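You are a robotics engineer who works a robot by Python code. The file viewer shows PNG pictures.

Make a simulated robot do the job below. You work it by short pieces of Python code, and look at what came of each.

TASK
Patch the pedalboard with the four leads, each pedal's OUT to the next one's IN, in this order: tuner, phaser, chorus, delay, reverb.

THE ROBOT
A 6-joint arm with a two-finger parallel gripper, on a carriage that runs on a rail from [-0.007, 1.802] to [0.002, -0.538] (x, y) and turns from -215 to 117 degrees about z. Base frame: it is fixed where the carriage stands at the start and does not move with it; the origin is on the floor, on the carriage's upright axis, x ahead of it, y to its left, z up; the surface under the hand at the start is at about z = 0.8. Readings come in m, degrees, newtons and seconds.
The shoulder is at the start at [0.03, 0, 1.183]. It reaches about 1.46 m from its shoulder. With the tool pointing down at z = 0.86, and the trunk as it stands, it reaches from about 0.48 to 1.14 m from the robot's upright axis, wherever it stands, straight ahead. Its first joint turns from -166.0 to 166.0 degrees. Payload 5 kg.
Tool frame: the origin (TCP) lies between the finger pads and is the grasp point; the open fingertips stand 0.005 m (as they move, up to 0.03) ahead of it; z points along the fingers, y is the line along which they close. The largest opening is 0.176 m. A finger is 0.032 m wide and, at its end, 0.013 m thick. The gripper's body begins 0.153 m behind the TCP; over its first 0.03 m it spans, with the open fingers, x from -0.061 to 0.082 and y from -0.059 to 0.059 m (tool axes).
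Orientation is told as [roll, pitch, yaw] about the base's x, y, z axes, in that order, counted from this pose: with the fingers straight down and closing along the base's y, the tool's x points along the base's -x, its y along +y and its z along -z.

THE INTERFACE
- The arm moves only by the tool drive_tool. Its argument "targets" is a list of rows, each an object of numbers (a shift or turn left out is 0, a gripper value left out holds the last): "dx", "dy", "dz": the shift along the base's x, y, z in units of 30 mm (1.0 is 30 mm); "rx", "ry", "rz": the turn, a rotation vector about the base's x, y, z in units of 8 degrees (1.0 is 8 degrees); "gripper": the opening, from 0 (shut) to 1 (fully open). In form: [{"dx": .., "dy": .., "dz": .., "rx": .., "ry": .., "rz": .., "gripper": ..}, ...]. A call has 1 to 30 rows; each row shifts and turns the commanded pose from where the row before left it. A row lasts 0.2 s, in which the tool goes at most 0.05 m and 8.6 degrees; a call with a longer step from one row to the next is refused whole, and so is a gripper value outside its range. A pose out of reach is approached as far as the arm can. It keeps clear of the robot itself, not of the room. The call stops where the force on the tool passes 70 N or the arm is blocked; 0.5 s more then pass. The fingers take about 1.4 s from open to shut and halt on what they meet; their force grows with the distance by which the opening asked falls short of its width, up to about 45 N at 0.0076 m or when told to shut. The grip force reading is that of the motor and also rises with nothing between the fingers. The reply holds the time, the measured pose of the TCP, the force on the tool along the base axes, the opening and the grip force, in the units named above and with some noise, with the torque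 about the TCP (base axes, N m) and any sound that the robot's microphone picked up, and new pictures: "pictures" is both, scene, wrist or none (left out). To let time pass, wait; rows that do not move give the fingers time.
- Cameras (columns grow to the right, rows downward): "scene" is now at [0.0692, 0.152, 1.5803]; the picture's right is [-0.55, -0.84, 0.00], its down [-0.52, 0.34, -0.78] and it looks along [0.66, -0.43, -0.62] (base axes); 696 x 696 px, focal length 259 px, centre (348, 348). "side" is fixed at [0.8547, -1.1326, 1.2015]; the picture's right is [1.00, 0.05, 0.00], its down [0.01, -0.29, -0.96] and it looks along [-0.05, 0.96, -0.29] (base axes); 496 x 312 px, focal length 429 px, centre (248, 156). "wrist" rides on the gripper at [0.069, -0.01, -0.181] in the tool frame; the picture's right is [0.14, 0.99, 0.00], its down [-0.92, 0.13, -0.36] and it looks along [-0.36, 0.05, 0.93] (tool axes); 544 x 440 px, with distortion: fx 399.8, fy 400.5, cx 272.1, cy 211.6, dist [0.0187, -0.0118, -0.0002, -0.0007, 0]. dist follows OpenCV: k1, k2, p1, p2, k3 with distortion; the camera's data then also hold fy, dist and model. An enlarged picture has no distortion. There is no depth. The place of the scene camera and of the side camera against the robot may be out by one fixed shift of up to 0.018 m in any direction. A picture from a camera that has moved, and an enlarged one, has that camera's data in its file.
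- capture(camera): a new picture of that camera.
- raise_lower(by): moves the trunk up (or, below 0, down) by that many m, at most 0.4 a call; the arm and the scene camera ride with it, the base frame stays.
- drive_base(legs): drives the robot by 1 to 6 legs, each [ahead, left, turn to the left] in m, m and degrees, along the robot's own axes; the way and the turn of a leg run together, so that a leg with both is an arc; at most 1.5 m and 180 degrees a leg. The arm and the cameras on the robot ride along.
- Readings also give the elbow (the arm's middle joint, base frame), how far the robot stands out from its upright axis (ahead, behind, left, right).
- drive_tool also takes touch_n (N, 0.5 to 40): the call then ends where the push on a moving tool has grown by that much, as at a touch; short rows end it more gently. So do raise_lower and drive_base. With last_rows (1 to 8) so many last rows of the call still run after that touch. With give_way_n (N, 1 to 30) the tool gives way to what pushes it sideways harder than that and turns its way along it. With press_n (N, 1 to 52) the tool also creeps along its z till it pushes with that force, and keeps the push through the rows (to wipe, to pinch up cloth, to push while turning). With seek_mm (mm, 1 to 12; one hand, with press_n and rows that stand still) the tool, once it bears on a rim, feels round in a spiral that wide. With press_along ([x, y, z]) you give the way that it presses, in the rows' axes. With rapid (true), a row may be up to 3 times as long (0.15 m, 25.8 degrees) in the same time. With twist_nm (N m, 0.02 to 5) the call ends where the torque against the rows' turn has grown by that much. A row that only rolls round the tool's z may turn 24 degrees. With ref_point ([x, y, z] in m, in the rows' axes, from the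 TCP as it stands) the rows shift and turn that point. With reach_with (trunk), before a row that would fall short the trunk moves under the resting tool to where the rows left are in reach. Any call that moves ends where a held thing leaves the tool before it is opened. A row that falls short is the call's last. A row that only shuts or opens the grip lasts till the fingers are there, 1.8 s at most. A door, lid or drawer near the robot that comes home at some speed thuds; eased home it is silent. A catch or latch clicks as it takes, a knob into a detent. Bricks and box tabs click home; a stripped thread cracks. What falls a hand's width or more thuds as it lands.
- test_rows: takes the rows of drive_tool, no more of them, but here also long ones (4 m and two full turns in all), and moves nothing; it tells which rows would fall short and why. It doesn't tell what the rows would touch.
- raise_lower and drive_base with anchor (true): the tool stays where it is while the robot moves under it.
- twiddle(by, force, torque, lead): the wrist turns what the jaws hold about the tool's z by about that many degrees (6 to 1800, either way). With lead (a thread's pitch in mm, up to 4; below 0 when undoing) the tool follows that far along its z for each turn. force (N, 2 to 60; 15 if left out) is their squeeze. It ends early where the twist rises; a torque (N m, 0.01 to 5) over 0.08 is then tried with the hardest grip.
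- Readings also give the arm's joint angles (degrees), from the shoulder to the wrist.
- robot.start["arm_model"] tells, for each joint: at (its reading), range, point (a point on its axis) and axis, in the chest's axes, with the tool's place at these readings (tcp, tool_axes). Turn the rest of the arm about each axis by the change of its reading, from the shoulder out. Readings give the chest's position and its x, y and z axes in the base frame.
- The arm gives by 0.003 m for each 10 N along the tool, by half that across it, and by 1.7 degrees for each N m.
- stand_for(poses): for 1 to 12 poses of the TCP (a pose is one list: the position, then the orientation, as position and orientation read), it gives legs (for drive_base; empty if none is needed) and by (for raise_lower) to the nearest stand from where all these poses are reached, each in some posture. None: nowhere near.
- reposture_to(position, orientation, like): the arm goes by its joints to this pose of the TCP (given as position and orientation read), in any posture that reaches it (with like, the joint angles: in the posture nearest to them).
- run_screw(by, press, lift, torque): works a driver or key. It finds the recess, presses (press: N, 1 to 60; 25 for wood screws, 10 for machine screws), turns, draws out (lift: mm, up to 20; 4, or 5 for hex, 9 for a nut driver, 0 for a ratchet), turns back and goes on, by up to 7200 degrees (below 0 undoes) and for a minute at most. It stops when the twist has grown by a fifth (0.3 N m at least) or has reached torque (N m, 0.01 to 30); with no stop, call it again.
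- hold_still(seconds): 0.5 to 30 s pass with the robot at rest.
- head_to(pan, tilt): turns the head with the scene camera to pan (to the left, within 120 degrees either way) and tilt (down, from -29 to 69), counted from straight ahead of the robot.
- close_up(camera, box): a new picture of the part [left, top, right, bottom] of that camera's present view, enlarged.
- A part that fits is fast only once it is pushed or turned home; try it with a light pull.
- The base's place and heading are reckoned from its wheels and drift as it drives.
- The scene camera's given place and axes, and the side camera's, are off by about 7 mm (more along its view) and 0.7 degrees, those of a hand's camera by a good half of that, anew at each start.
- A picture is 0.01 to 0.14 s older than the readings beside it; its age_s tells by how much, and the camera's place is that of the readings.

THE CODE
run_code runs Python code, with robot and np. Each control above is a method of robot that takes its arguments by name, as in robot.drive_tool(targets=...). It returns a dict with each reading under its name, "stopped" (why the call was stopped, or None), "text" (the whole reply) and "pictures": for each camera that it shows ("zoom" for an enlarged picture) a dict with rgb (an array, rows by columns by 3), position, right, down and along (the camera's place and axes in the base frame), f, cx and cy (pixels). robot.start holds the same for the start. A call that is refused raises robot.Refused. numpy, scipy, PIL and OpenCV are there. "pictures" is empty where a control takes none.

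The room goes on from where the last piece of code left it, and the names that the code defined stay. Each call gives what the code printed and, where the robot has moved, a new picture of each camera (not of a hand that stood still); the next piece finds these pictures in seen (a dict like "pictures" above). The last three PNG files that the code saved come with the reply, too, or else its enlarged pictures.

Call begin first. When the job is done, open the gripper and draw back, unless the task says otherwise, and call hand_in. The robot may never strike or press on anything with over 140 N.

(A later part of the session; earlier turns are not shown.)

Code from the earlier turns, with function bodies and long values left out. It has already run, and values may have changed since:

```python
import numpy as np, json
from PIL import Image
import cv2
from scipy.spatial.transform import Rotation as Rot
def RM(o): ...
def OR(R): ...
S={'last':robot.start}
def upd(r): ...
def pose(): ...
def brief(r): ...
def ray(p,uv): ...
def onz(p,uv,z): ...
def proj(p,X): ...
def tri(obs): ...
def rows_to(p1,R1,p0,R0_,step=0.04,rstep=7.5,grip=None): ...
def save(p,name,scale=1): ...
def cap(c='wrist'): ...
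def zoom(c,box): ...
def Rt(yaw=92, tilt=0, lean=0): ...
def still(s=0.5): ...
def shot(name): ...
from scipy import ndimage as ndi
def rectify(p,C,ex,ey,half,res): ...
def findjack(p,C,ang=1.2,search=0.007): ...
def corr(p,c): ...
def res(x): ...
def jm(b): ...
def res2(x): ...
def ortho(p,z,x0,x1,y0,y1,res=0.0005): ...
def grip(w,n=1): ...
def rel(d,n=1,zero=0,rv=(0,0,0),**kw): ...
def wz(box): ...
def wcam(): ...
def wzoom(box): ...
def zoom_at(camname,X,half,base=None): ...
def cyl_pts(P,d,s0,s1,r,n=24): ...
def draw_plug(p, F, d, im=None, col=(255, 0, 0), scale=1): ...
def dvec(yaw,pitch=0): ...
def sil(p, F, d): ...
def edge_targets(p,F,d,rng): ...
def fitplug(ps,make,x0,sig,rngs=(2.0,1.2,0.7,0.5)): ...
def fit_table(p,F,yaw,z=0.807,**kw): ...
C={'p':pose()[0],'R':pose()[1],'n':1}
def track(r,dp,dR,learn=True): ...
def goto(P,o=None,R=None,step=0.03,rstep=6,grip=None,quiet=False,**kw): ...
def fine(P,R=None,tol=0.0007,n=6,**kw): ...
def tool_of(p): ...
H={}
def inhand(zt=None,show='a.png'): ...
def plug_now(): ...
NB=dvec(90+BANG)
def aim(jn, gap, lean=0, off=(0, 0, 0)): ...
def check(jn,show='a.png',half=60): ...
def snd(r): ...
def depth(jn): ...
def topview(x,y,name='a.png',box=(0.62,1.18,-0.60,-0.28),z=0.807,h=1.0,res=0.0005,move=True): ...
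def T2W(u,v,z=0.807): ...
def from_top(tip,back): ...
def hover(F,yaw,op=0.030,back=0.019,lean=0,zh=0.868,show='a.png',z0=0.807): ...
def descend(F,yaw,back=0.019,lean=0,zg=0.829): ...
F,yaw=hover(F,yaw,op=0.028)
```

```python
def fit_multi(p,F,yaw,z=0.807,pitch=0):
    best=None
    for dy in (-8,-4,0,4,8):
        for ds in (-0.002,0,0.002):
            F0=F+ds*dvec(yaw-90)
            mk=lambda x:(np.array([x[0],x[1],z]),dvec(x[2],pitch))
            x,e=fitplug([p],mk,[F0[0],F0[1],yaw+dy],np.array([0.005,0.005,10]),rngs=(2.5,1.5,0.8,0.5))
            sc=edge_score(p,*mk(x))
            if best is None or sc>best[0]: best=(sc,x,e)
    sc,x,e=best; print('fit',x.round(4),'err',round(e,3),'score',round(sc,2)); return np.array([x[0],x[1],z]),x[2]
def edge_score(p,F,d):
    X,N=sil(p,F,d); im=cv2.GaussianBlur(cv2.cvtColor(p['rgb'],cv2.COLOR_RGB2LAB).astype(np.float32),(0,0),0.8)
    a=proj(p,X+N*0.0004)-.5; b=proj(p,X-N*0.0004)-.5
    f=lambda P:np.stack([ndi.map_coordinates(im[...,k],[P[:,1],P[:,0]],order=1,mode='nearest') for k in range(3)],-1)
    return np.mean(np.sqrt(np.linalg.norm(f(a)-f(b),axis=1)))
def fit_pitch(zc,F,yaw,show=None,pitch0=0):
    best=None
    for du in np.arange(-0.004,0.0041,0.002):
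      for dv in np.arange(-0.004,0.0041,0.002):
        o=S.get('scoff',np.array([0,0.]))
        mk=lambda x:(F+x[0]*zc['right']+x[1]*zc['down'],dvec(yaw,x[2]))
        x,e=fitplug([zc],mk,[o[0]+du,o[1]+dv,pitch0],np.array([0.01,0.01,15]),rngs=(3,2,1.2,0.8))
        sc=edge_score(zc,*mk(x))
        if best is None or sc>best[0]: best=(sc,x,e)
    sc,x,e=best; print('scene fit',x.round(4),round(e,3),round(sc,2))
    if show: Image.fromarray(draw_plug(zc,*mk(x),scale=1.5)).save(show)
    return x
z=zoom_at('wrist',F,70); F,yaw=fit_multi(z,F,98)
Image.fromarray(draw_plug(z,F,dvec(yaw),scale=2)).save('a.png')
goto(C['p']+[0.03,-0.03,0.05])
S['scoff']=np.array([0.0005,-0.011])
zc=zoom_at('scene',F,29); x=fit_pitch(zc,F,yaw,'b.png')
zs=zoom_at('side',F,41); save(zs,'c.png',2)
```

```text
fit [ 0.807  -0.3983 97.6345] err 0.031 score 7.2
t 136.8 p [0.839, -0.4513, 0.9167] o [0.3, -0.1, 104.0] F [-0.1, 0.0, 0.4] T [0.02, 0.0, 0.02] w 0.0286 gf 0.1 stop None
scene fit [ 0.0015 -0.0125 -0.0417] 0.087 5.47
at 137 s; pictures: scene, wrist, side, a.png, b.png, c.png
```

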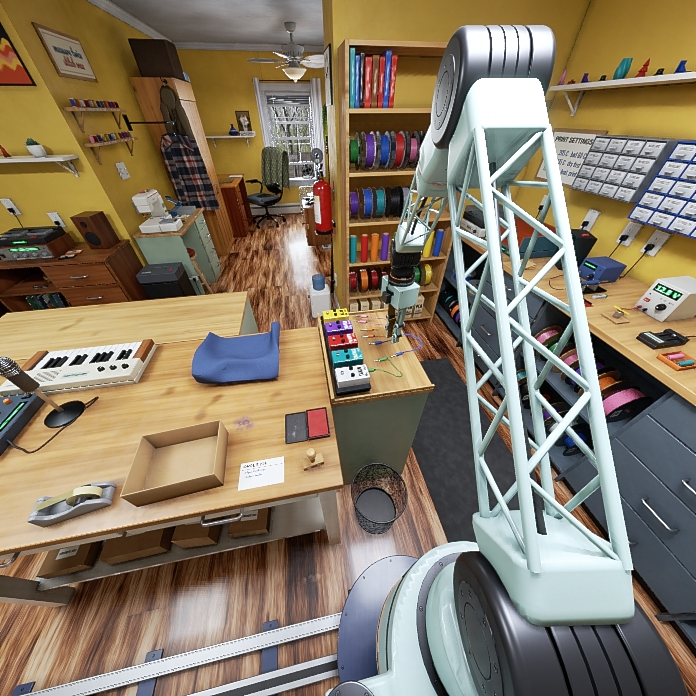

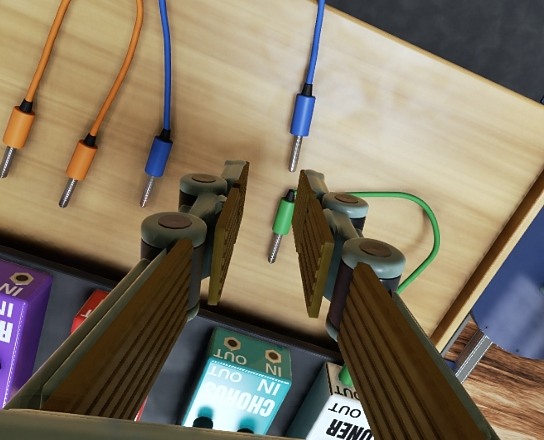

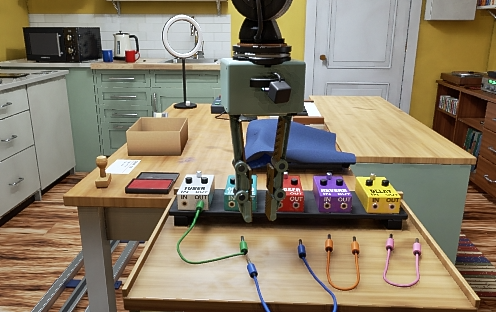

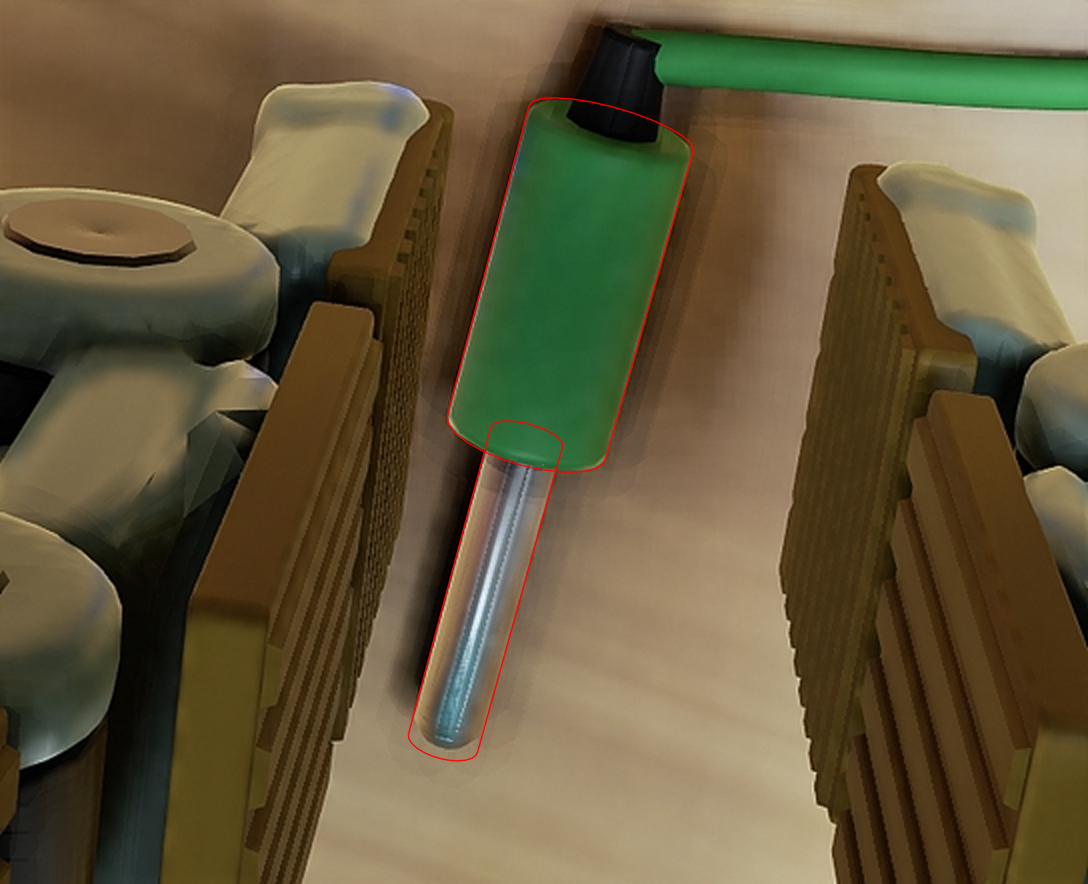

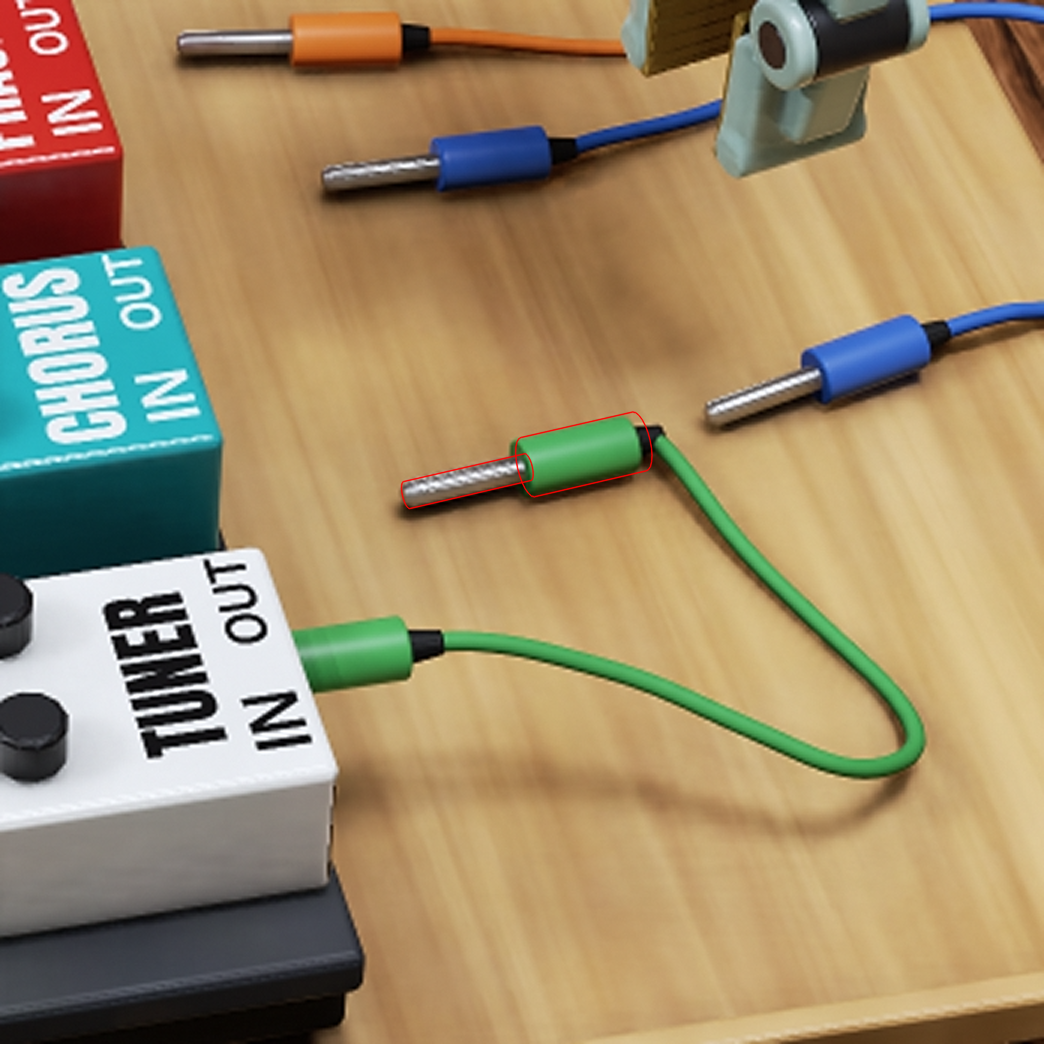

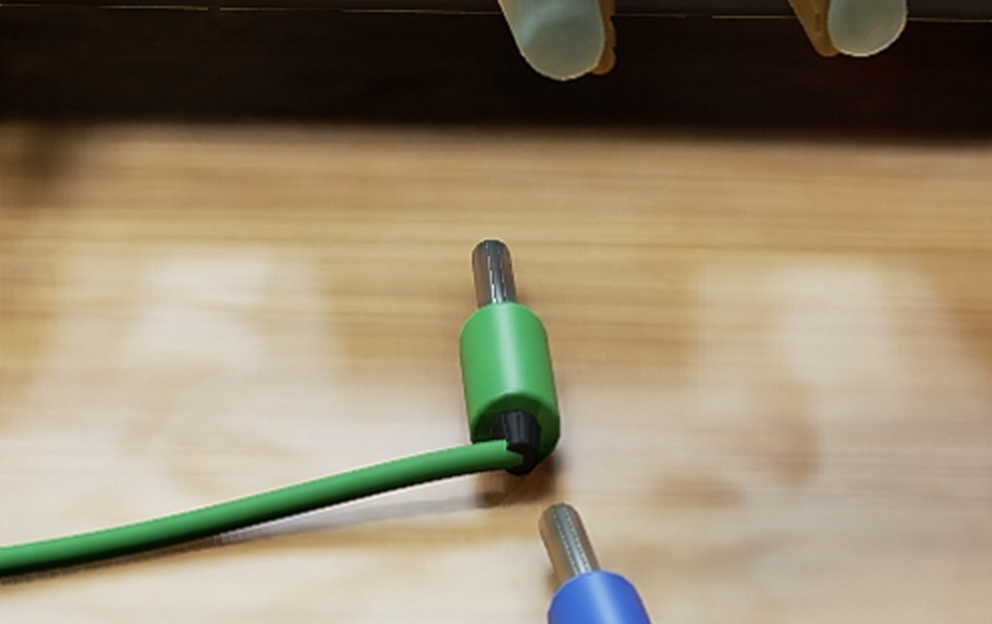

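```python
def hover(F,yaw,op=0.028,back=0.019,lean=0,zh=0.868,show='a.png',z0=0.807):
    G=F-back*dvec(yaw)
    if C['p'][2]<0.91: goto([C['p'][0],C['p'][1],0.92],quiet=True)
    goto([G[0],G[1],0.92],R=Rt(yaw,0,lean),grip=op/0.176,quiet=True); grip(op)
    goto([G[0],G[1],zh],quiet=True,step=0.02); still()
    z=zoom_at('wrist',F,70); F,yaw=fit_multi(z,F,yaw,z=z0)
    if show: Image.fromarray(draw_plug(z,F,dvec(yaw),scale=2)).save(show)
    return F,yaw
G=F-0.017*dvec(yaw)
goto([G[0],G[1],0.87],R=Rt(yaw-2))
descend(F,yaw-2,back=0.017)
z=zoom_at('wrist',F,70); save(z,'a.png',2)
```

```text
Traceback (most recent call last):
  File "code28", line 11, in <module>
    goto([G[0],G[1],0.87],R=Rt(yaw-2))
    ~~~~^^^^^^^^^^^^^^^^^^^^^^^^^^^^^^
  File "code15", line 15, in goto
    track(r,P-C['p'],R1@C['R'].T)
    ~~~~~^^^^^^^^^^^^^^^^^^^^^^^^
  File "code15", line 10, in track
    C['p']=C['p']+k*(p-C['p']); C['R']=Rot.from_rotvec(k*Rot.from_matrix(R@C['R'].T).as_rotvec()).as_matrix()@C['R']
                                                         ~~~~~~~~~~~~~~~^^^^^^^^^^^^
ValueError: Non-positive determinant (left-handed or null coordinate frame) in rotation matrix 0: [[ 5.14267105e+68 -7.22675256e+68 -2.49433736e+67]
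 [-7.15667000e+68  1.00569303e+69  3.48530750e+67]
 [-1.98496347e+67  2.79016164e+67  7.25483526e+67]].
at 138 s; pictures: scene, wrist, side
```

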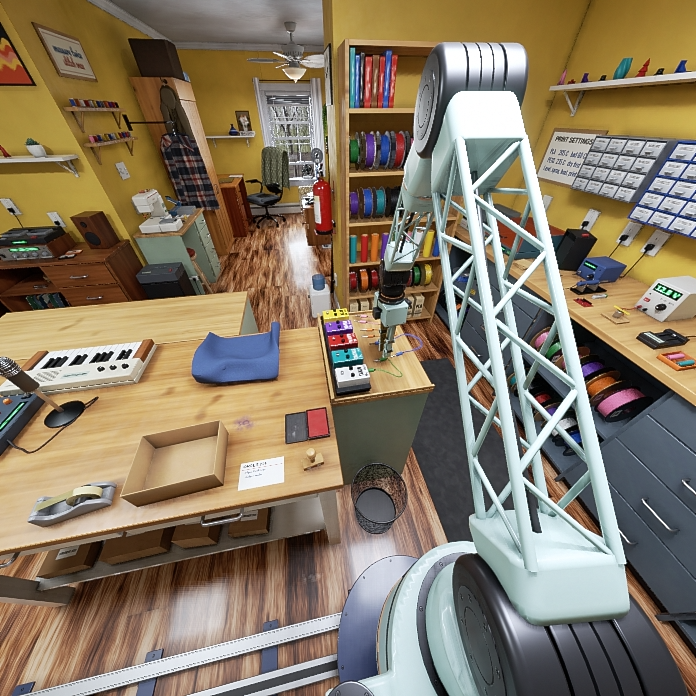

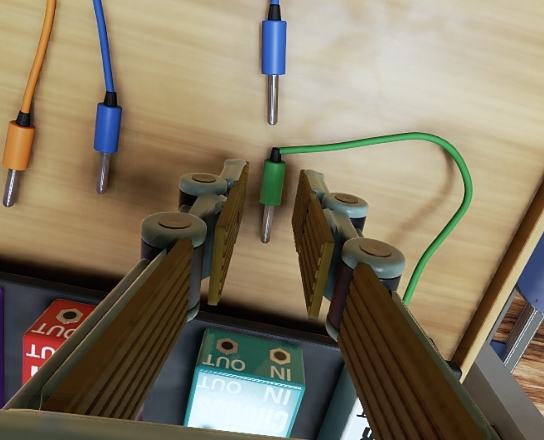

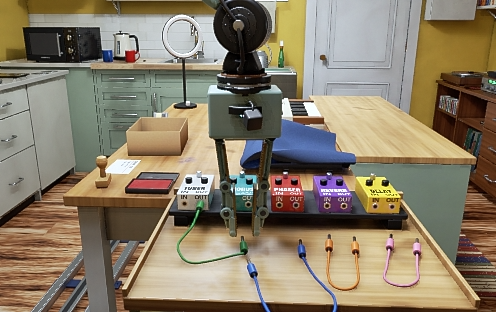

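```python
def track(r,P,R1,learn=True):
    p=np.array(r['position']); R=RM(r['orientation'])
    if r['stopped']:
        C.update(p=p,R=R,n=1); return
    C['p']=np.array(P,float); C['R']=Rot.from_matrix(R1).as_matrix()
    if learn and np.linalg.norm(r['contact_force'])<3.5:
        C['n']+=1; k=max(1/C['n'],0.15)
        C['p']=C['p']+k*(p-C['p']); C['R']=(Rot.from_rotvec(k*Rot.from_matrix(R@C['R'].T).as_rotvec())*Rot.from_matrix(C['R'])).as_matrix()
def goto(P,o=None,R=None,step=0.03,rstep=6,grip=None,quiet=False,**kw):
    R1=R if R is not None else (RM(o) if o is not None else C['R'])
    P=np.array(P,float); rows=rows_to(P,R1,C['p'],C['R'],step,rstep,grip); assert len(rows)<=30
    r=upd(robot.drive_tool(targets=rows,**kw))
    track(r,P,R1)
    if not quiet or r['stopped']: brief(r)
    return r
r=still(); brief(r); p,R=pose(); C.update(p=p,R=R,n=1)
goto([G[0],G[1],0.86],R=Rt(yaw-2))
descend(F,yaw-2,back=0.017)
z=zoom_at('wrist',F,70); save(z,'a.png',2)
```

```text
t 138.3 p [0.8144, -0.4153, 0.8697] o [0.0, 0.1, 96.0] F [-0.2, -0.6, 0.3] T [-0.03, 0.01, 0.02] w 0.0286 gf 0.1 stop None
t 138.9 p [0.8091, -0.4143, 0.8593] o [-0.3, 0.0, 95.3] F [0.3, 0.6, 0.2] T [0.01, -0.08, -0.03] w 0.0286 gf 0.0 stop None
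t 141.4 p [0.8058, -0.4143, 0.8294] o [0.6, 0.0, 95.4] F [-0.1, 0.7, 0.7] T [0.01, 0.06, -0.04] w 0.028 gf 0.1 stop None
fit [ 0.8086 -0.3995 95.7359] err mm 0.029
F in tool mm [-15.3  -4.2  23. ] cam z 0.83
at 141 s; pictures: scene, wrist, side, a.png
```

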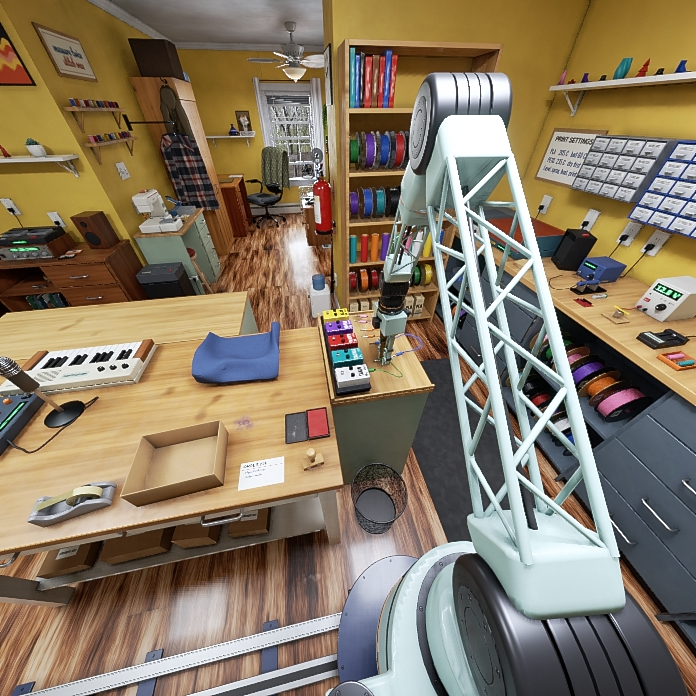

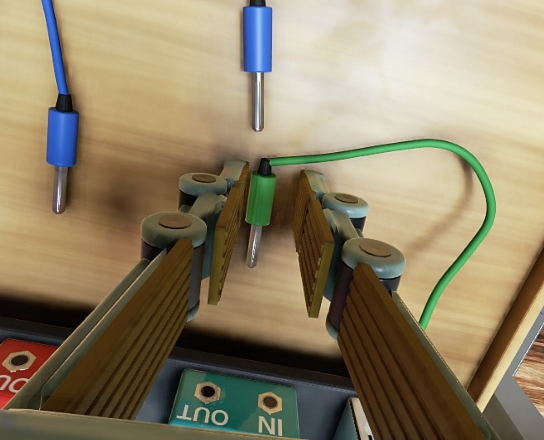

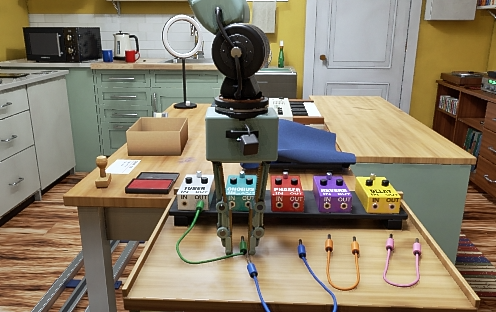

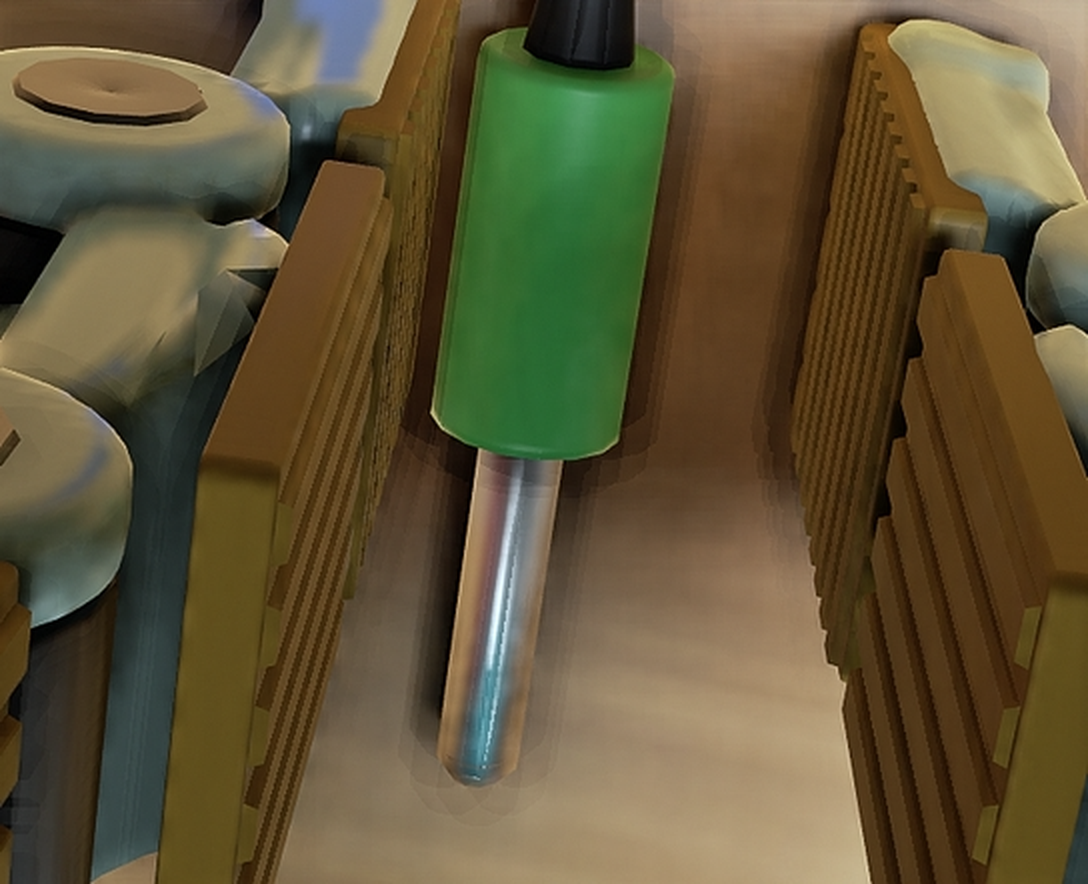

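```python
def center(F,yaw,lo=0.0178,hi=0.020,lean=0,zg=0.829,n=6,z0=0.807):
    for i in range(n):
        z=zoom_at('wrist',F,70); p,R=tool_of(z); F,yaw=fit_table(z,F,yaw,z=z0,rngs=(3,2,1.2,0.7,0.5))
        t=(F-p)@R; print('  F in tool',(t*1000).round(1),'z',p[2].round(4))
        if lo<=-t[0]<=hi and abs(t[1]-0.001)<0.002 and p[2]<zg+0.0015: break
        dp=R@np.array([t[0]+(lo+hi)/2,t[1]-0.001,0]); dp[2]=0
        P=C['p']+dp*0.85; P[2]=zg
        goto(P,R=Rt(yaw,0,lean),step=0.002,quiet=True)
    return F,yaw
F,yaw=center(np.array([0.8086,-0.3995,0.807]),95.7,lo=0.0172,hi=0.019)
grip(0.0,2)
H.clear(); w=wcam(); zt=tool_of(w)[0][2]-0.807; print(zt, pose()[0][2]-0.807)
inhand(zt=(zt+pose()[0][2]-0.807)/2)
```

```text
fit [ 0.8086 -0.3995 95.7674] err mm 0.029
  F in tool [-15.3  -4.2  23. ] z 0.83
fit [ 0.8085 -0.398  95.7332] err mm 0.025
  F in tool [-19.3  -0.5  24.2] z 0.8312
fit [ 0.8079 -0.399  95.7834] err mm 0.022
  F in tool [-17.1   0.7  22.2] z 0.8292
fit [ 0.8098 -0.3982 95.8199] err mm 0.024
  F in tool [-18.6   1.1  22.7] z 0.8297
t 144.9 p [0.8125, -0.4172, 0.8293] o [-0.1, 0.1, 96.0] F [0.0, 0.0, -0.3] T [0.03, 0.0, -0.04] w 0.0137 gf 45.2 stop None
0.022638096650530293 0.022299999999999986
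in hand F mm [-18.47   1.38  22.47] yaw 0.27 err 0.033
at 145 s; pictures: scene, wrist, side, a.png
```

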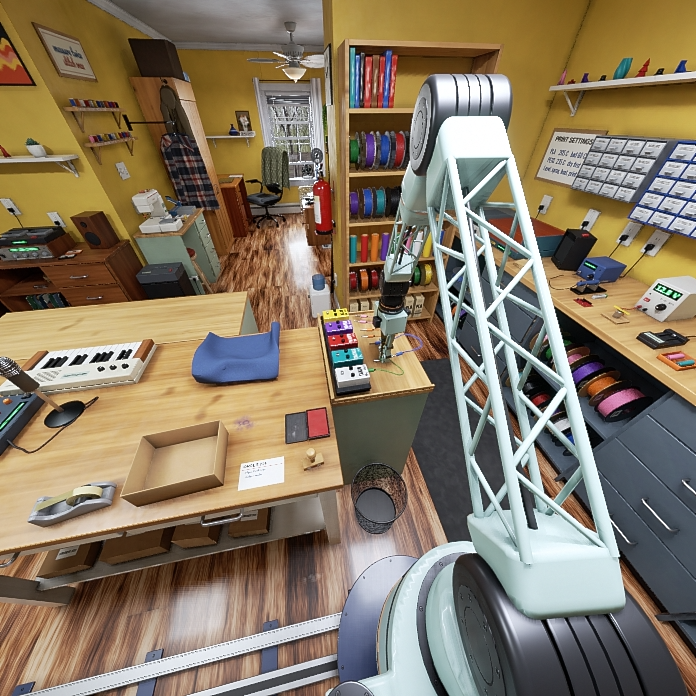

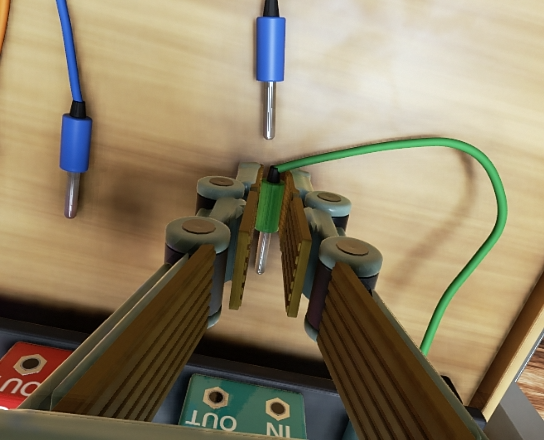

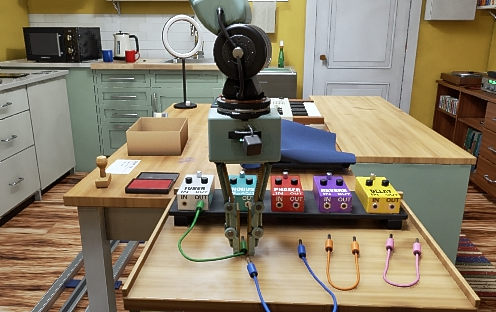

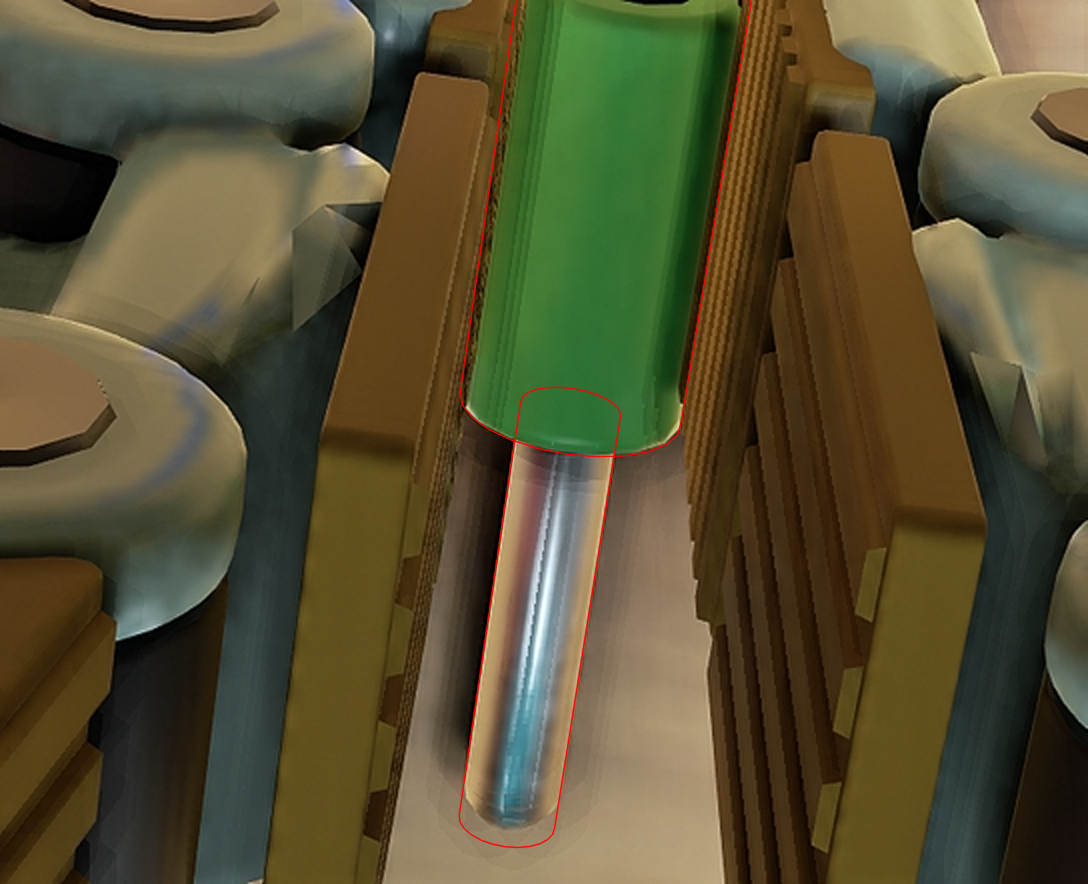

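```python
goto(C['p']+[0.005,0.003,0.03],step=0.008)
P,R=aim('Pi',0.025,off=(0,0,0.0003)); goto(P,R=R,step=0.01,rstep=2,touch_n=6)
P,R=aim('Pi',0.008,off=(0,0,0.0003)); goto(P,R=R,step=0.005,rstep=2,touch_n=6)
still(); inhand(show=None); check('Pi')
z=zoom_at('side',np.array([0.81,-0.40,0.83]),75); save(z,'b.png',2)
```

```text
t 146.2 p [0.8167, -0.4132, 0.8589] o [0.0, 0.1, 96.0] F [-0.2, -0.1, -1.1] T [0.02, 0.0, 0.0] w 0.0137 gf 44.8 stop None
t 149.5 p [0.8787, -0.3876, 0.8747] o [-0.1, 0.0, 91.2] F [-0.1, 0.8, 0.5] T [-0.02, 0.0, 0.0] w 0.0137 gf 44.2 stop None
t 150.6 p [0.8797, -0.3704, 0.8748] o [-0.1, 0.0, 90.6] F [-0.7, 0.6, -0.7] T [-0.05, 0.02, -0.02] w 0.0137 gf 44.3 stop None
in hand F mm [-18.46   1.36  22.47] yaw 0.18 err 0.056
jack seen - model mm [0.4 0.  0. ] corr 0.91 | tip - model jack (side,along,up) [ 0.2 -8.   0.8] | tip side vs seen -0.2
at 151 s; pictures: scene, wrist, side, a.png, b.png
```

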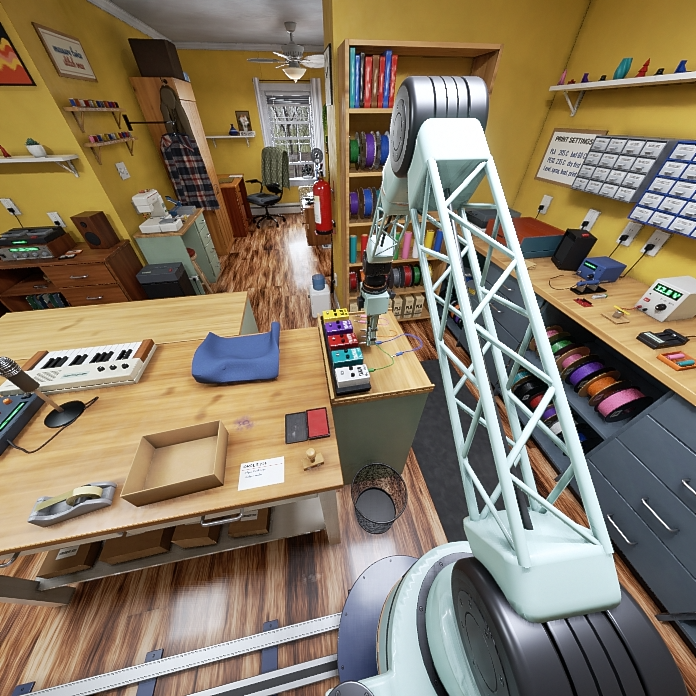

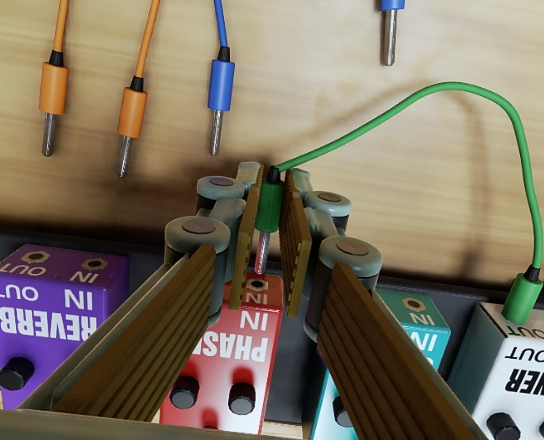

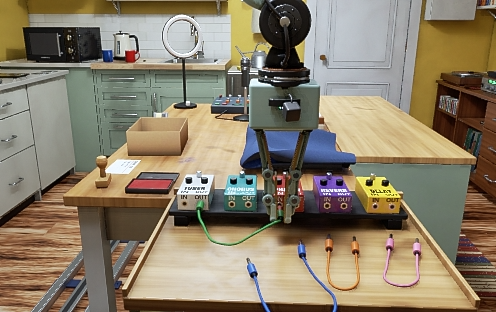

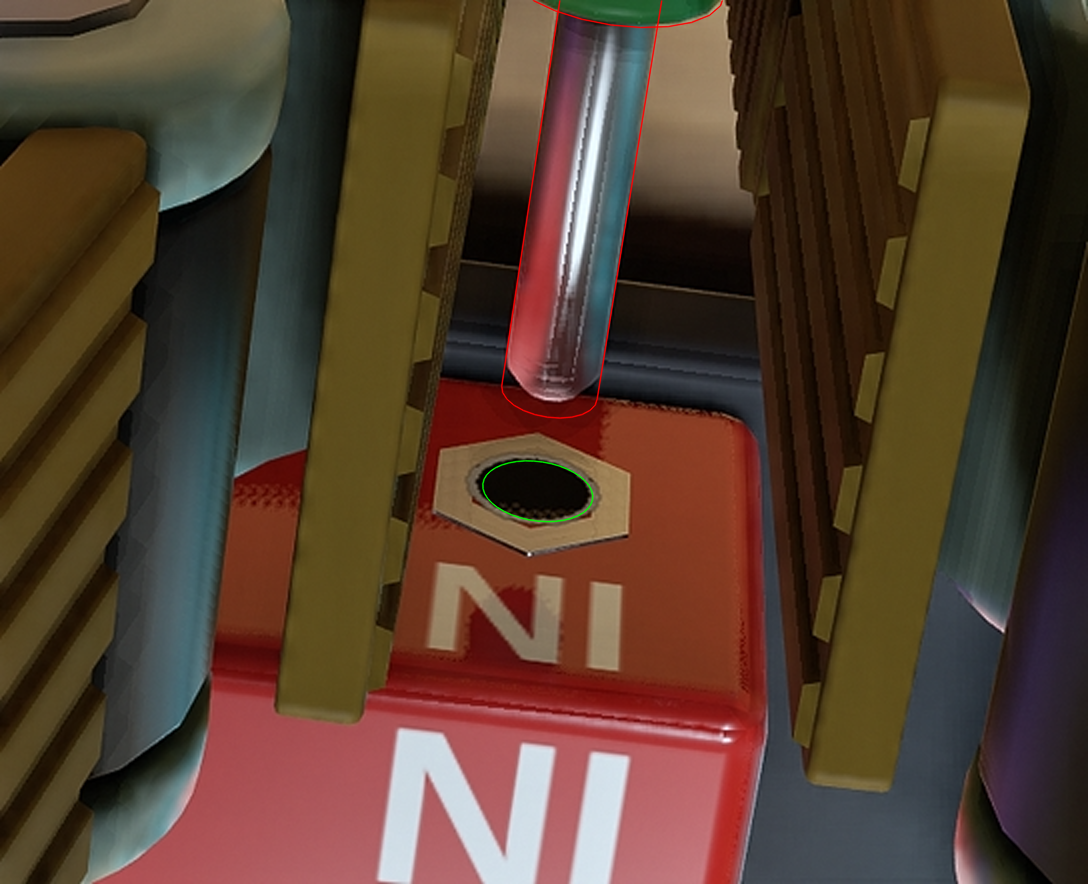

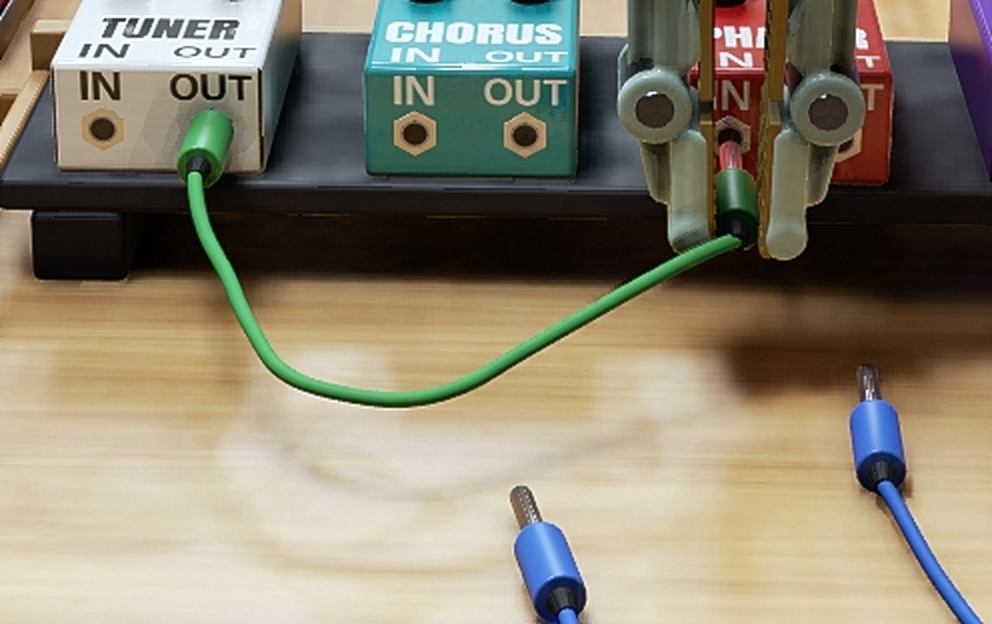

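```python
def enter(jn,off=(0,0,0.0002),lean=0):
    P,R=aim(jn,-0.008,off=off,lean=lean)
    r=goto(P,R=R,step=0.0015,touch_n=4); print('depth',depth(jn),snd(r))
    return not r['stopped'] and np.linalg.norm(r['contact_force'])<5
def seat(jn,off=(0,0,0.0002),lean=0):
    snap=False
    for g in (0.018,0.026,0.032,0.0335,0.035):
        P,R=aim(jn,-g,off=off,lean=lean)
        r=goto(P,R=R,step=0.0015,touch_n=14); s_=snd(r); print('depth',depth(jn),s_)
        snap=snap or any('snap' in l for l in s_)
        if r['stopped'] or np.linalg.norm(r['contact_force'])>15: break
    return snap
def release(op=0.022):
    goto(C['p']-NB*0.003,step=0.001)
    grip(op,1)
    goto(C['p']+[0,-0.002,0.03],step=0.008,touch_n=6)
    goto(C['p']+[0,-0.01,0.03],step=0.015)
if enter('Pi'):
    print('snap',seat('Pi'))
check('Pi')
```

```text
t 153.6 p [0.8788, -0.3541, 0.874] o [-0.2, 0.0, 90.6] F [0.9, -0.5, -0.9] T [-0.04, -0.12, -0.04] w 0.0137 gf 44.2 stop None
depth 8.4 []
t 155.4 p [0.8789, -0.3452, 0.8734] o [0.0, 0.1, 90.7] F [-1.7, -4.0, 0.7] T [-0.08, 0.01, 0.07] w 0.0137 gf 44.4 stop None
depth 17.3 []
t 157.0 p [0.8785, -0.3389, 0.8737] o [0.3, 0.2, 91.0] F [2.7, -9.7, -1.2] T [-0.23, 0.1, -0.04] w 0.0137 gf 44.6 stop None
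depth 23.5 []
t 158.2 p [0.8788, -0.3338, 0.8733] o [0.2, 0.3, 91.1] F [0.5, -9.1, -0.8] T [-0.27, 0.0, -0.01] w 0.0137 gf 44.6 stop None
depth 28.6 ['heard: snap']
t 158.8 p [0.8789, -0.3333, 0.8734] o [0.3, 0.4, 91.1] F [-2.8, -12.4, 0.5] T [-0.29, 0.07, 0.08] w 0.0137 gf 44.6 stop None
depth 29.1 []
t 159.5 p [0.8789, -0.3333, 0.8734] o [0.3, 0.3, 91.2] F [-5.1, -17.6, -0.1] T [-0.33, 0.11, 0.1] w 0.0137 gf 45.0 stop None
depth 29.1 []
snap True
jack seen - model mm [-0.6 -0.   4. ] corr 0.55 | tip - model jack (side,along,up) [ 0.1 29.9  0.2] | tip side vs seen 0.7
at 160 s; pictures: scene, wrist, side, a.png
```

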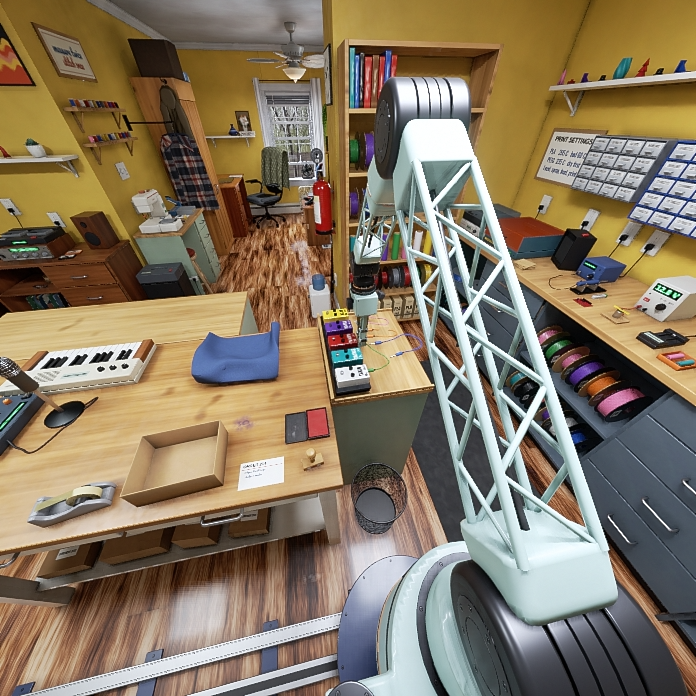

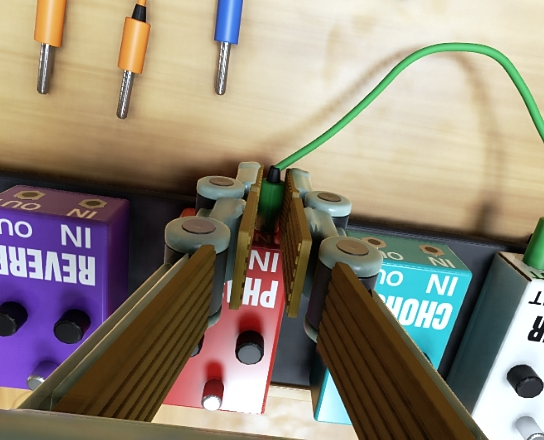

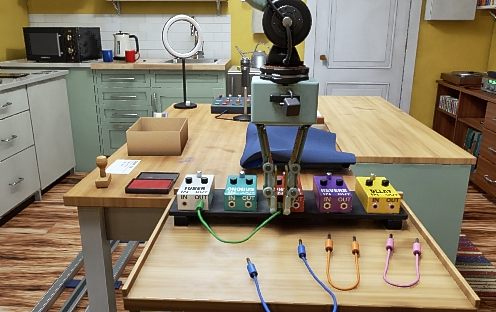

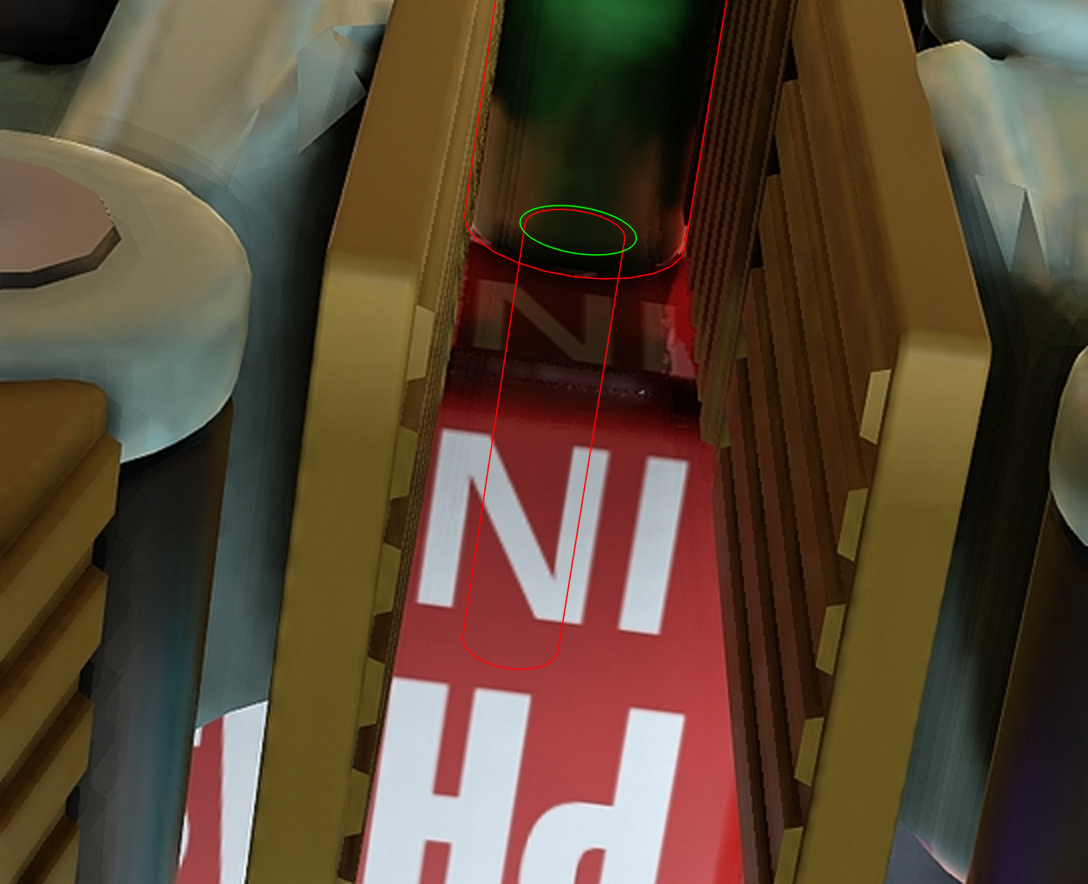

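```python
release()
w=topview(0.90,-0.50,box=(0.68,1.14,-0.64,-0.27),res=0.0004,h=1.03)
z=zoom_at('side',np.array([0.85,-0.42,0.82]),100); save(z,'b.png',2)
```

```text
t 160.4 p [0.8788, -0.3333, 0.8734] o [0.2, 0.3, 91.2] F [0.0, -11.8, -1.7] T [-0.23, -0.01, 0.04] w 0.0137 gf 44.6 stop None
t 162.9 p [0.8789, -0.3328, 0.8733] o [0.0, -0.1, 91.0] F [0.9, -0.4, -0.2] T [-0.02, 0.01, 0.02] w 0.0225 gf 0.5 stop None
t 164.6 p [0.8782, -0.3305, 0.9022] o [0.0, -0.2, 91.0] F [1.1, 0.4, -1.2] T [-0.01, 0.0, 0.02] w 0.0225 gf 0.1 stop None
t 165.7 p [0.8782, -0.3427, 0.9323] o [-0.1, -0.2, 91.0] F [0.9, 0.6, -0.4] T [0.03, 0.0, 0.0] w 0.0225 gf 0.0 stop None
at 169 s; pictures: scene, wrist, side, a.png, b.png
```

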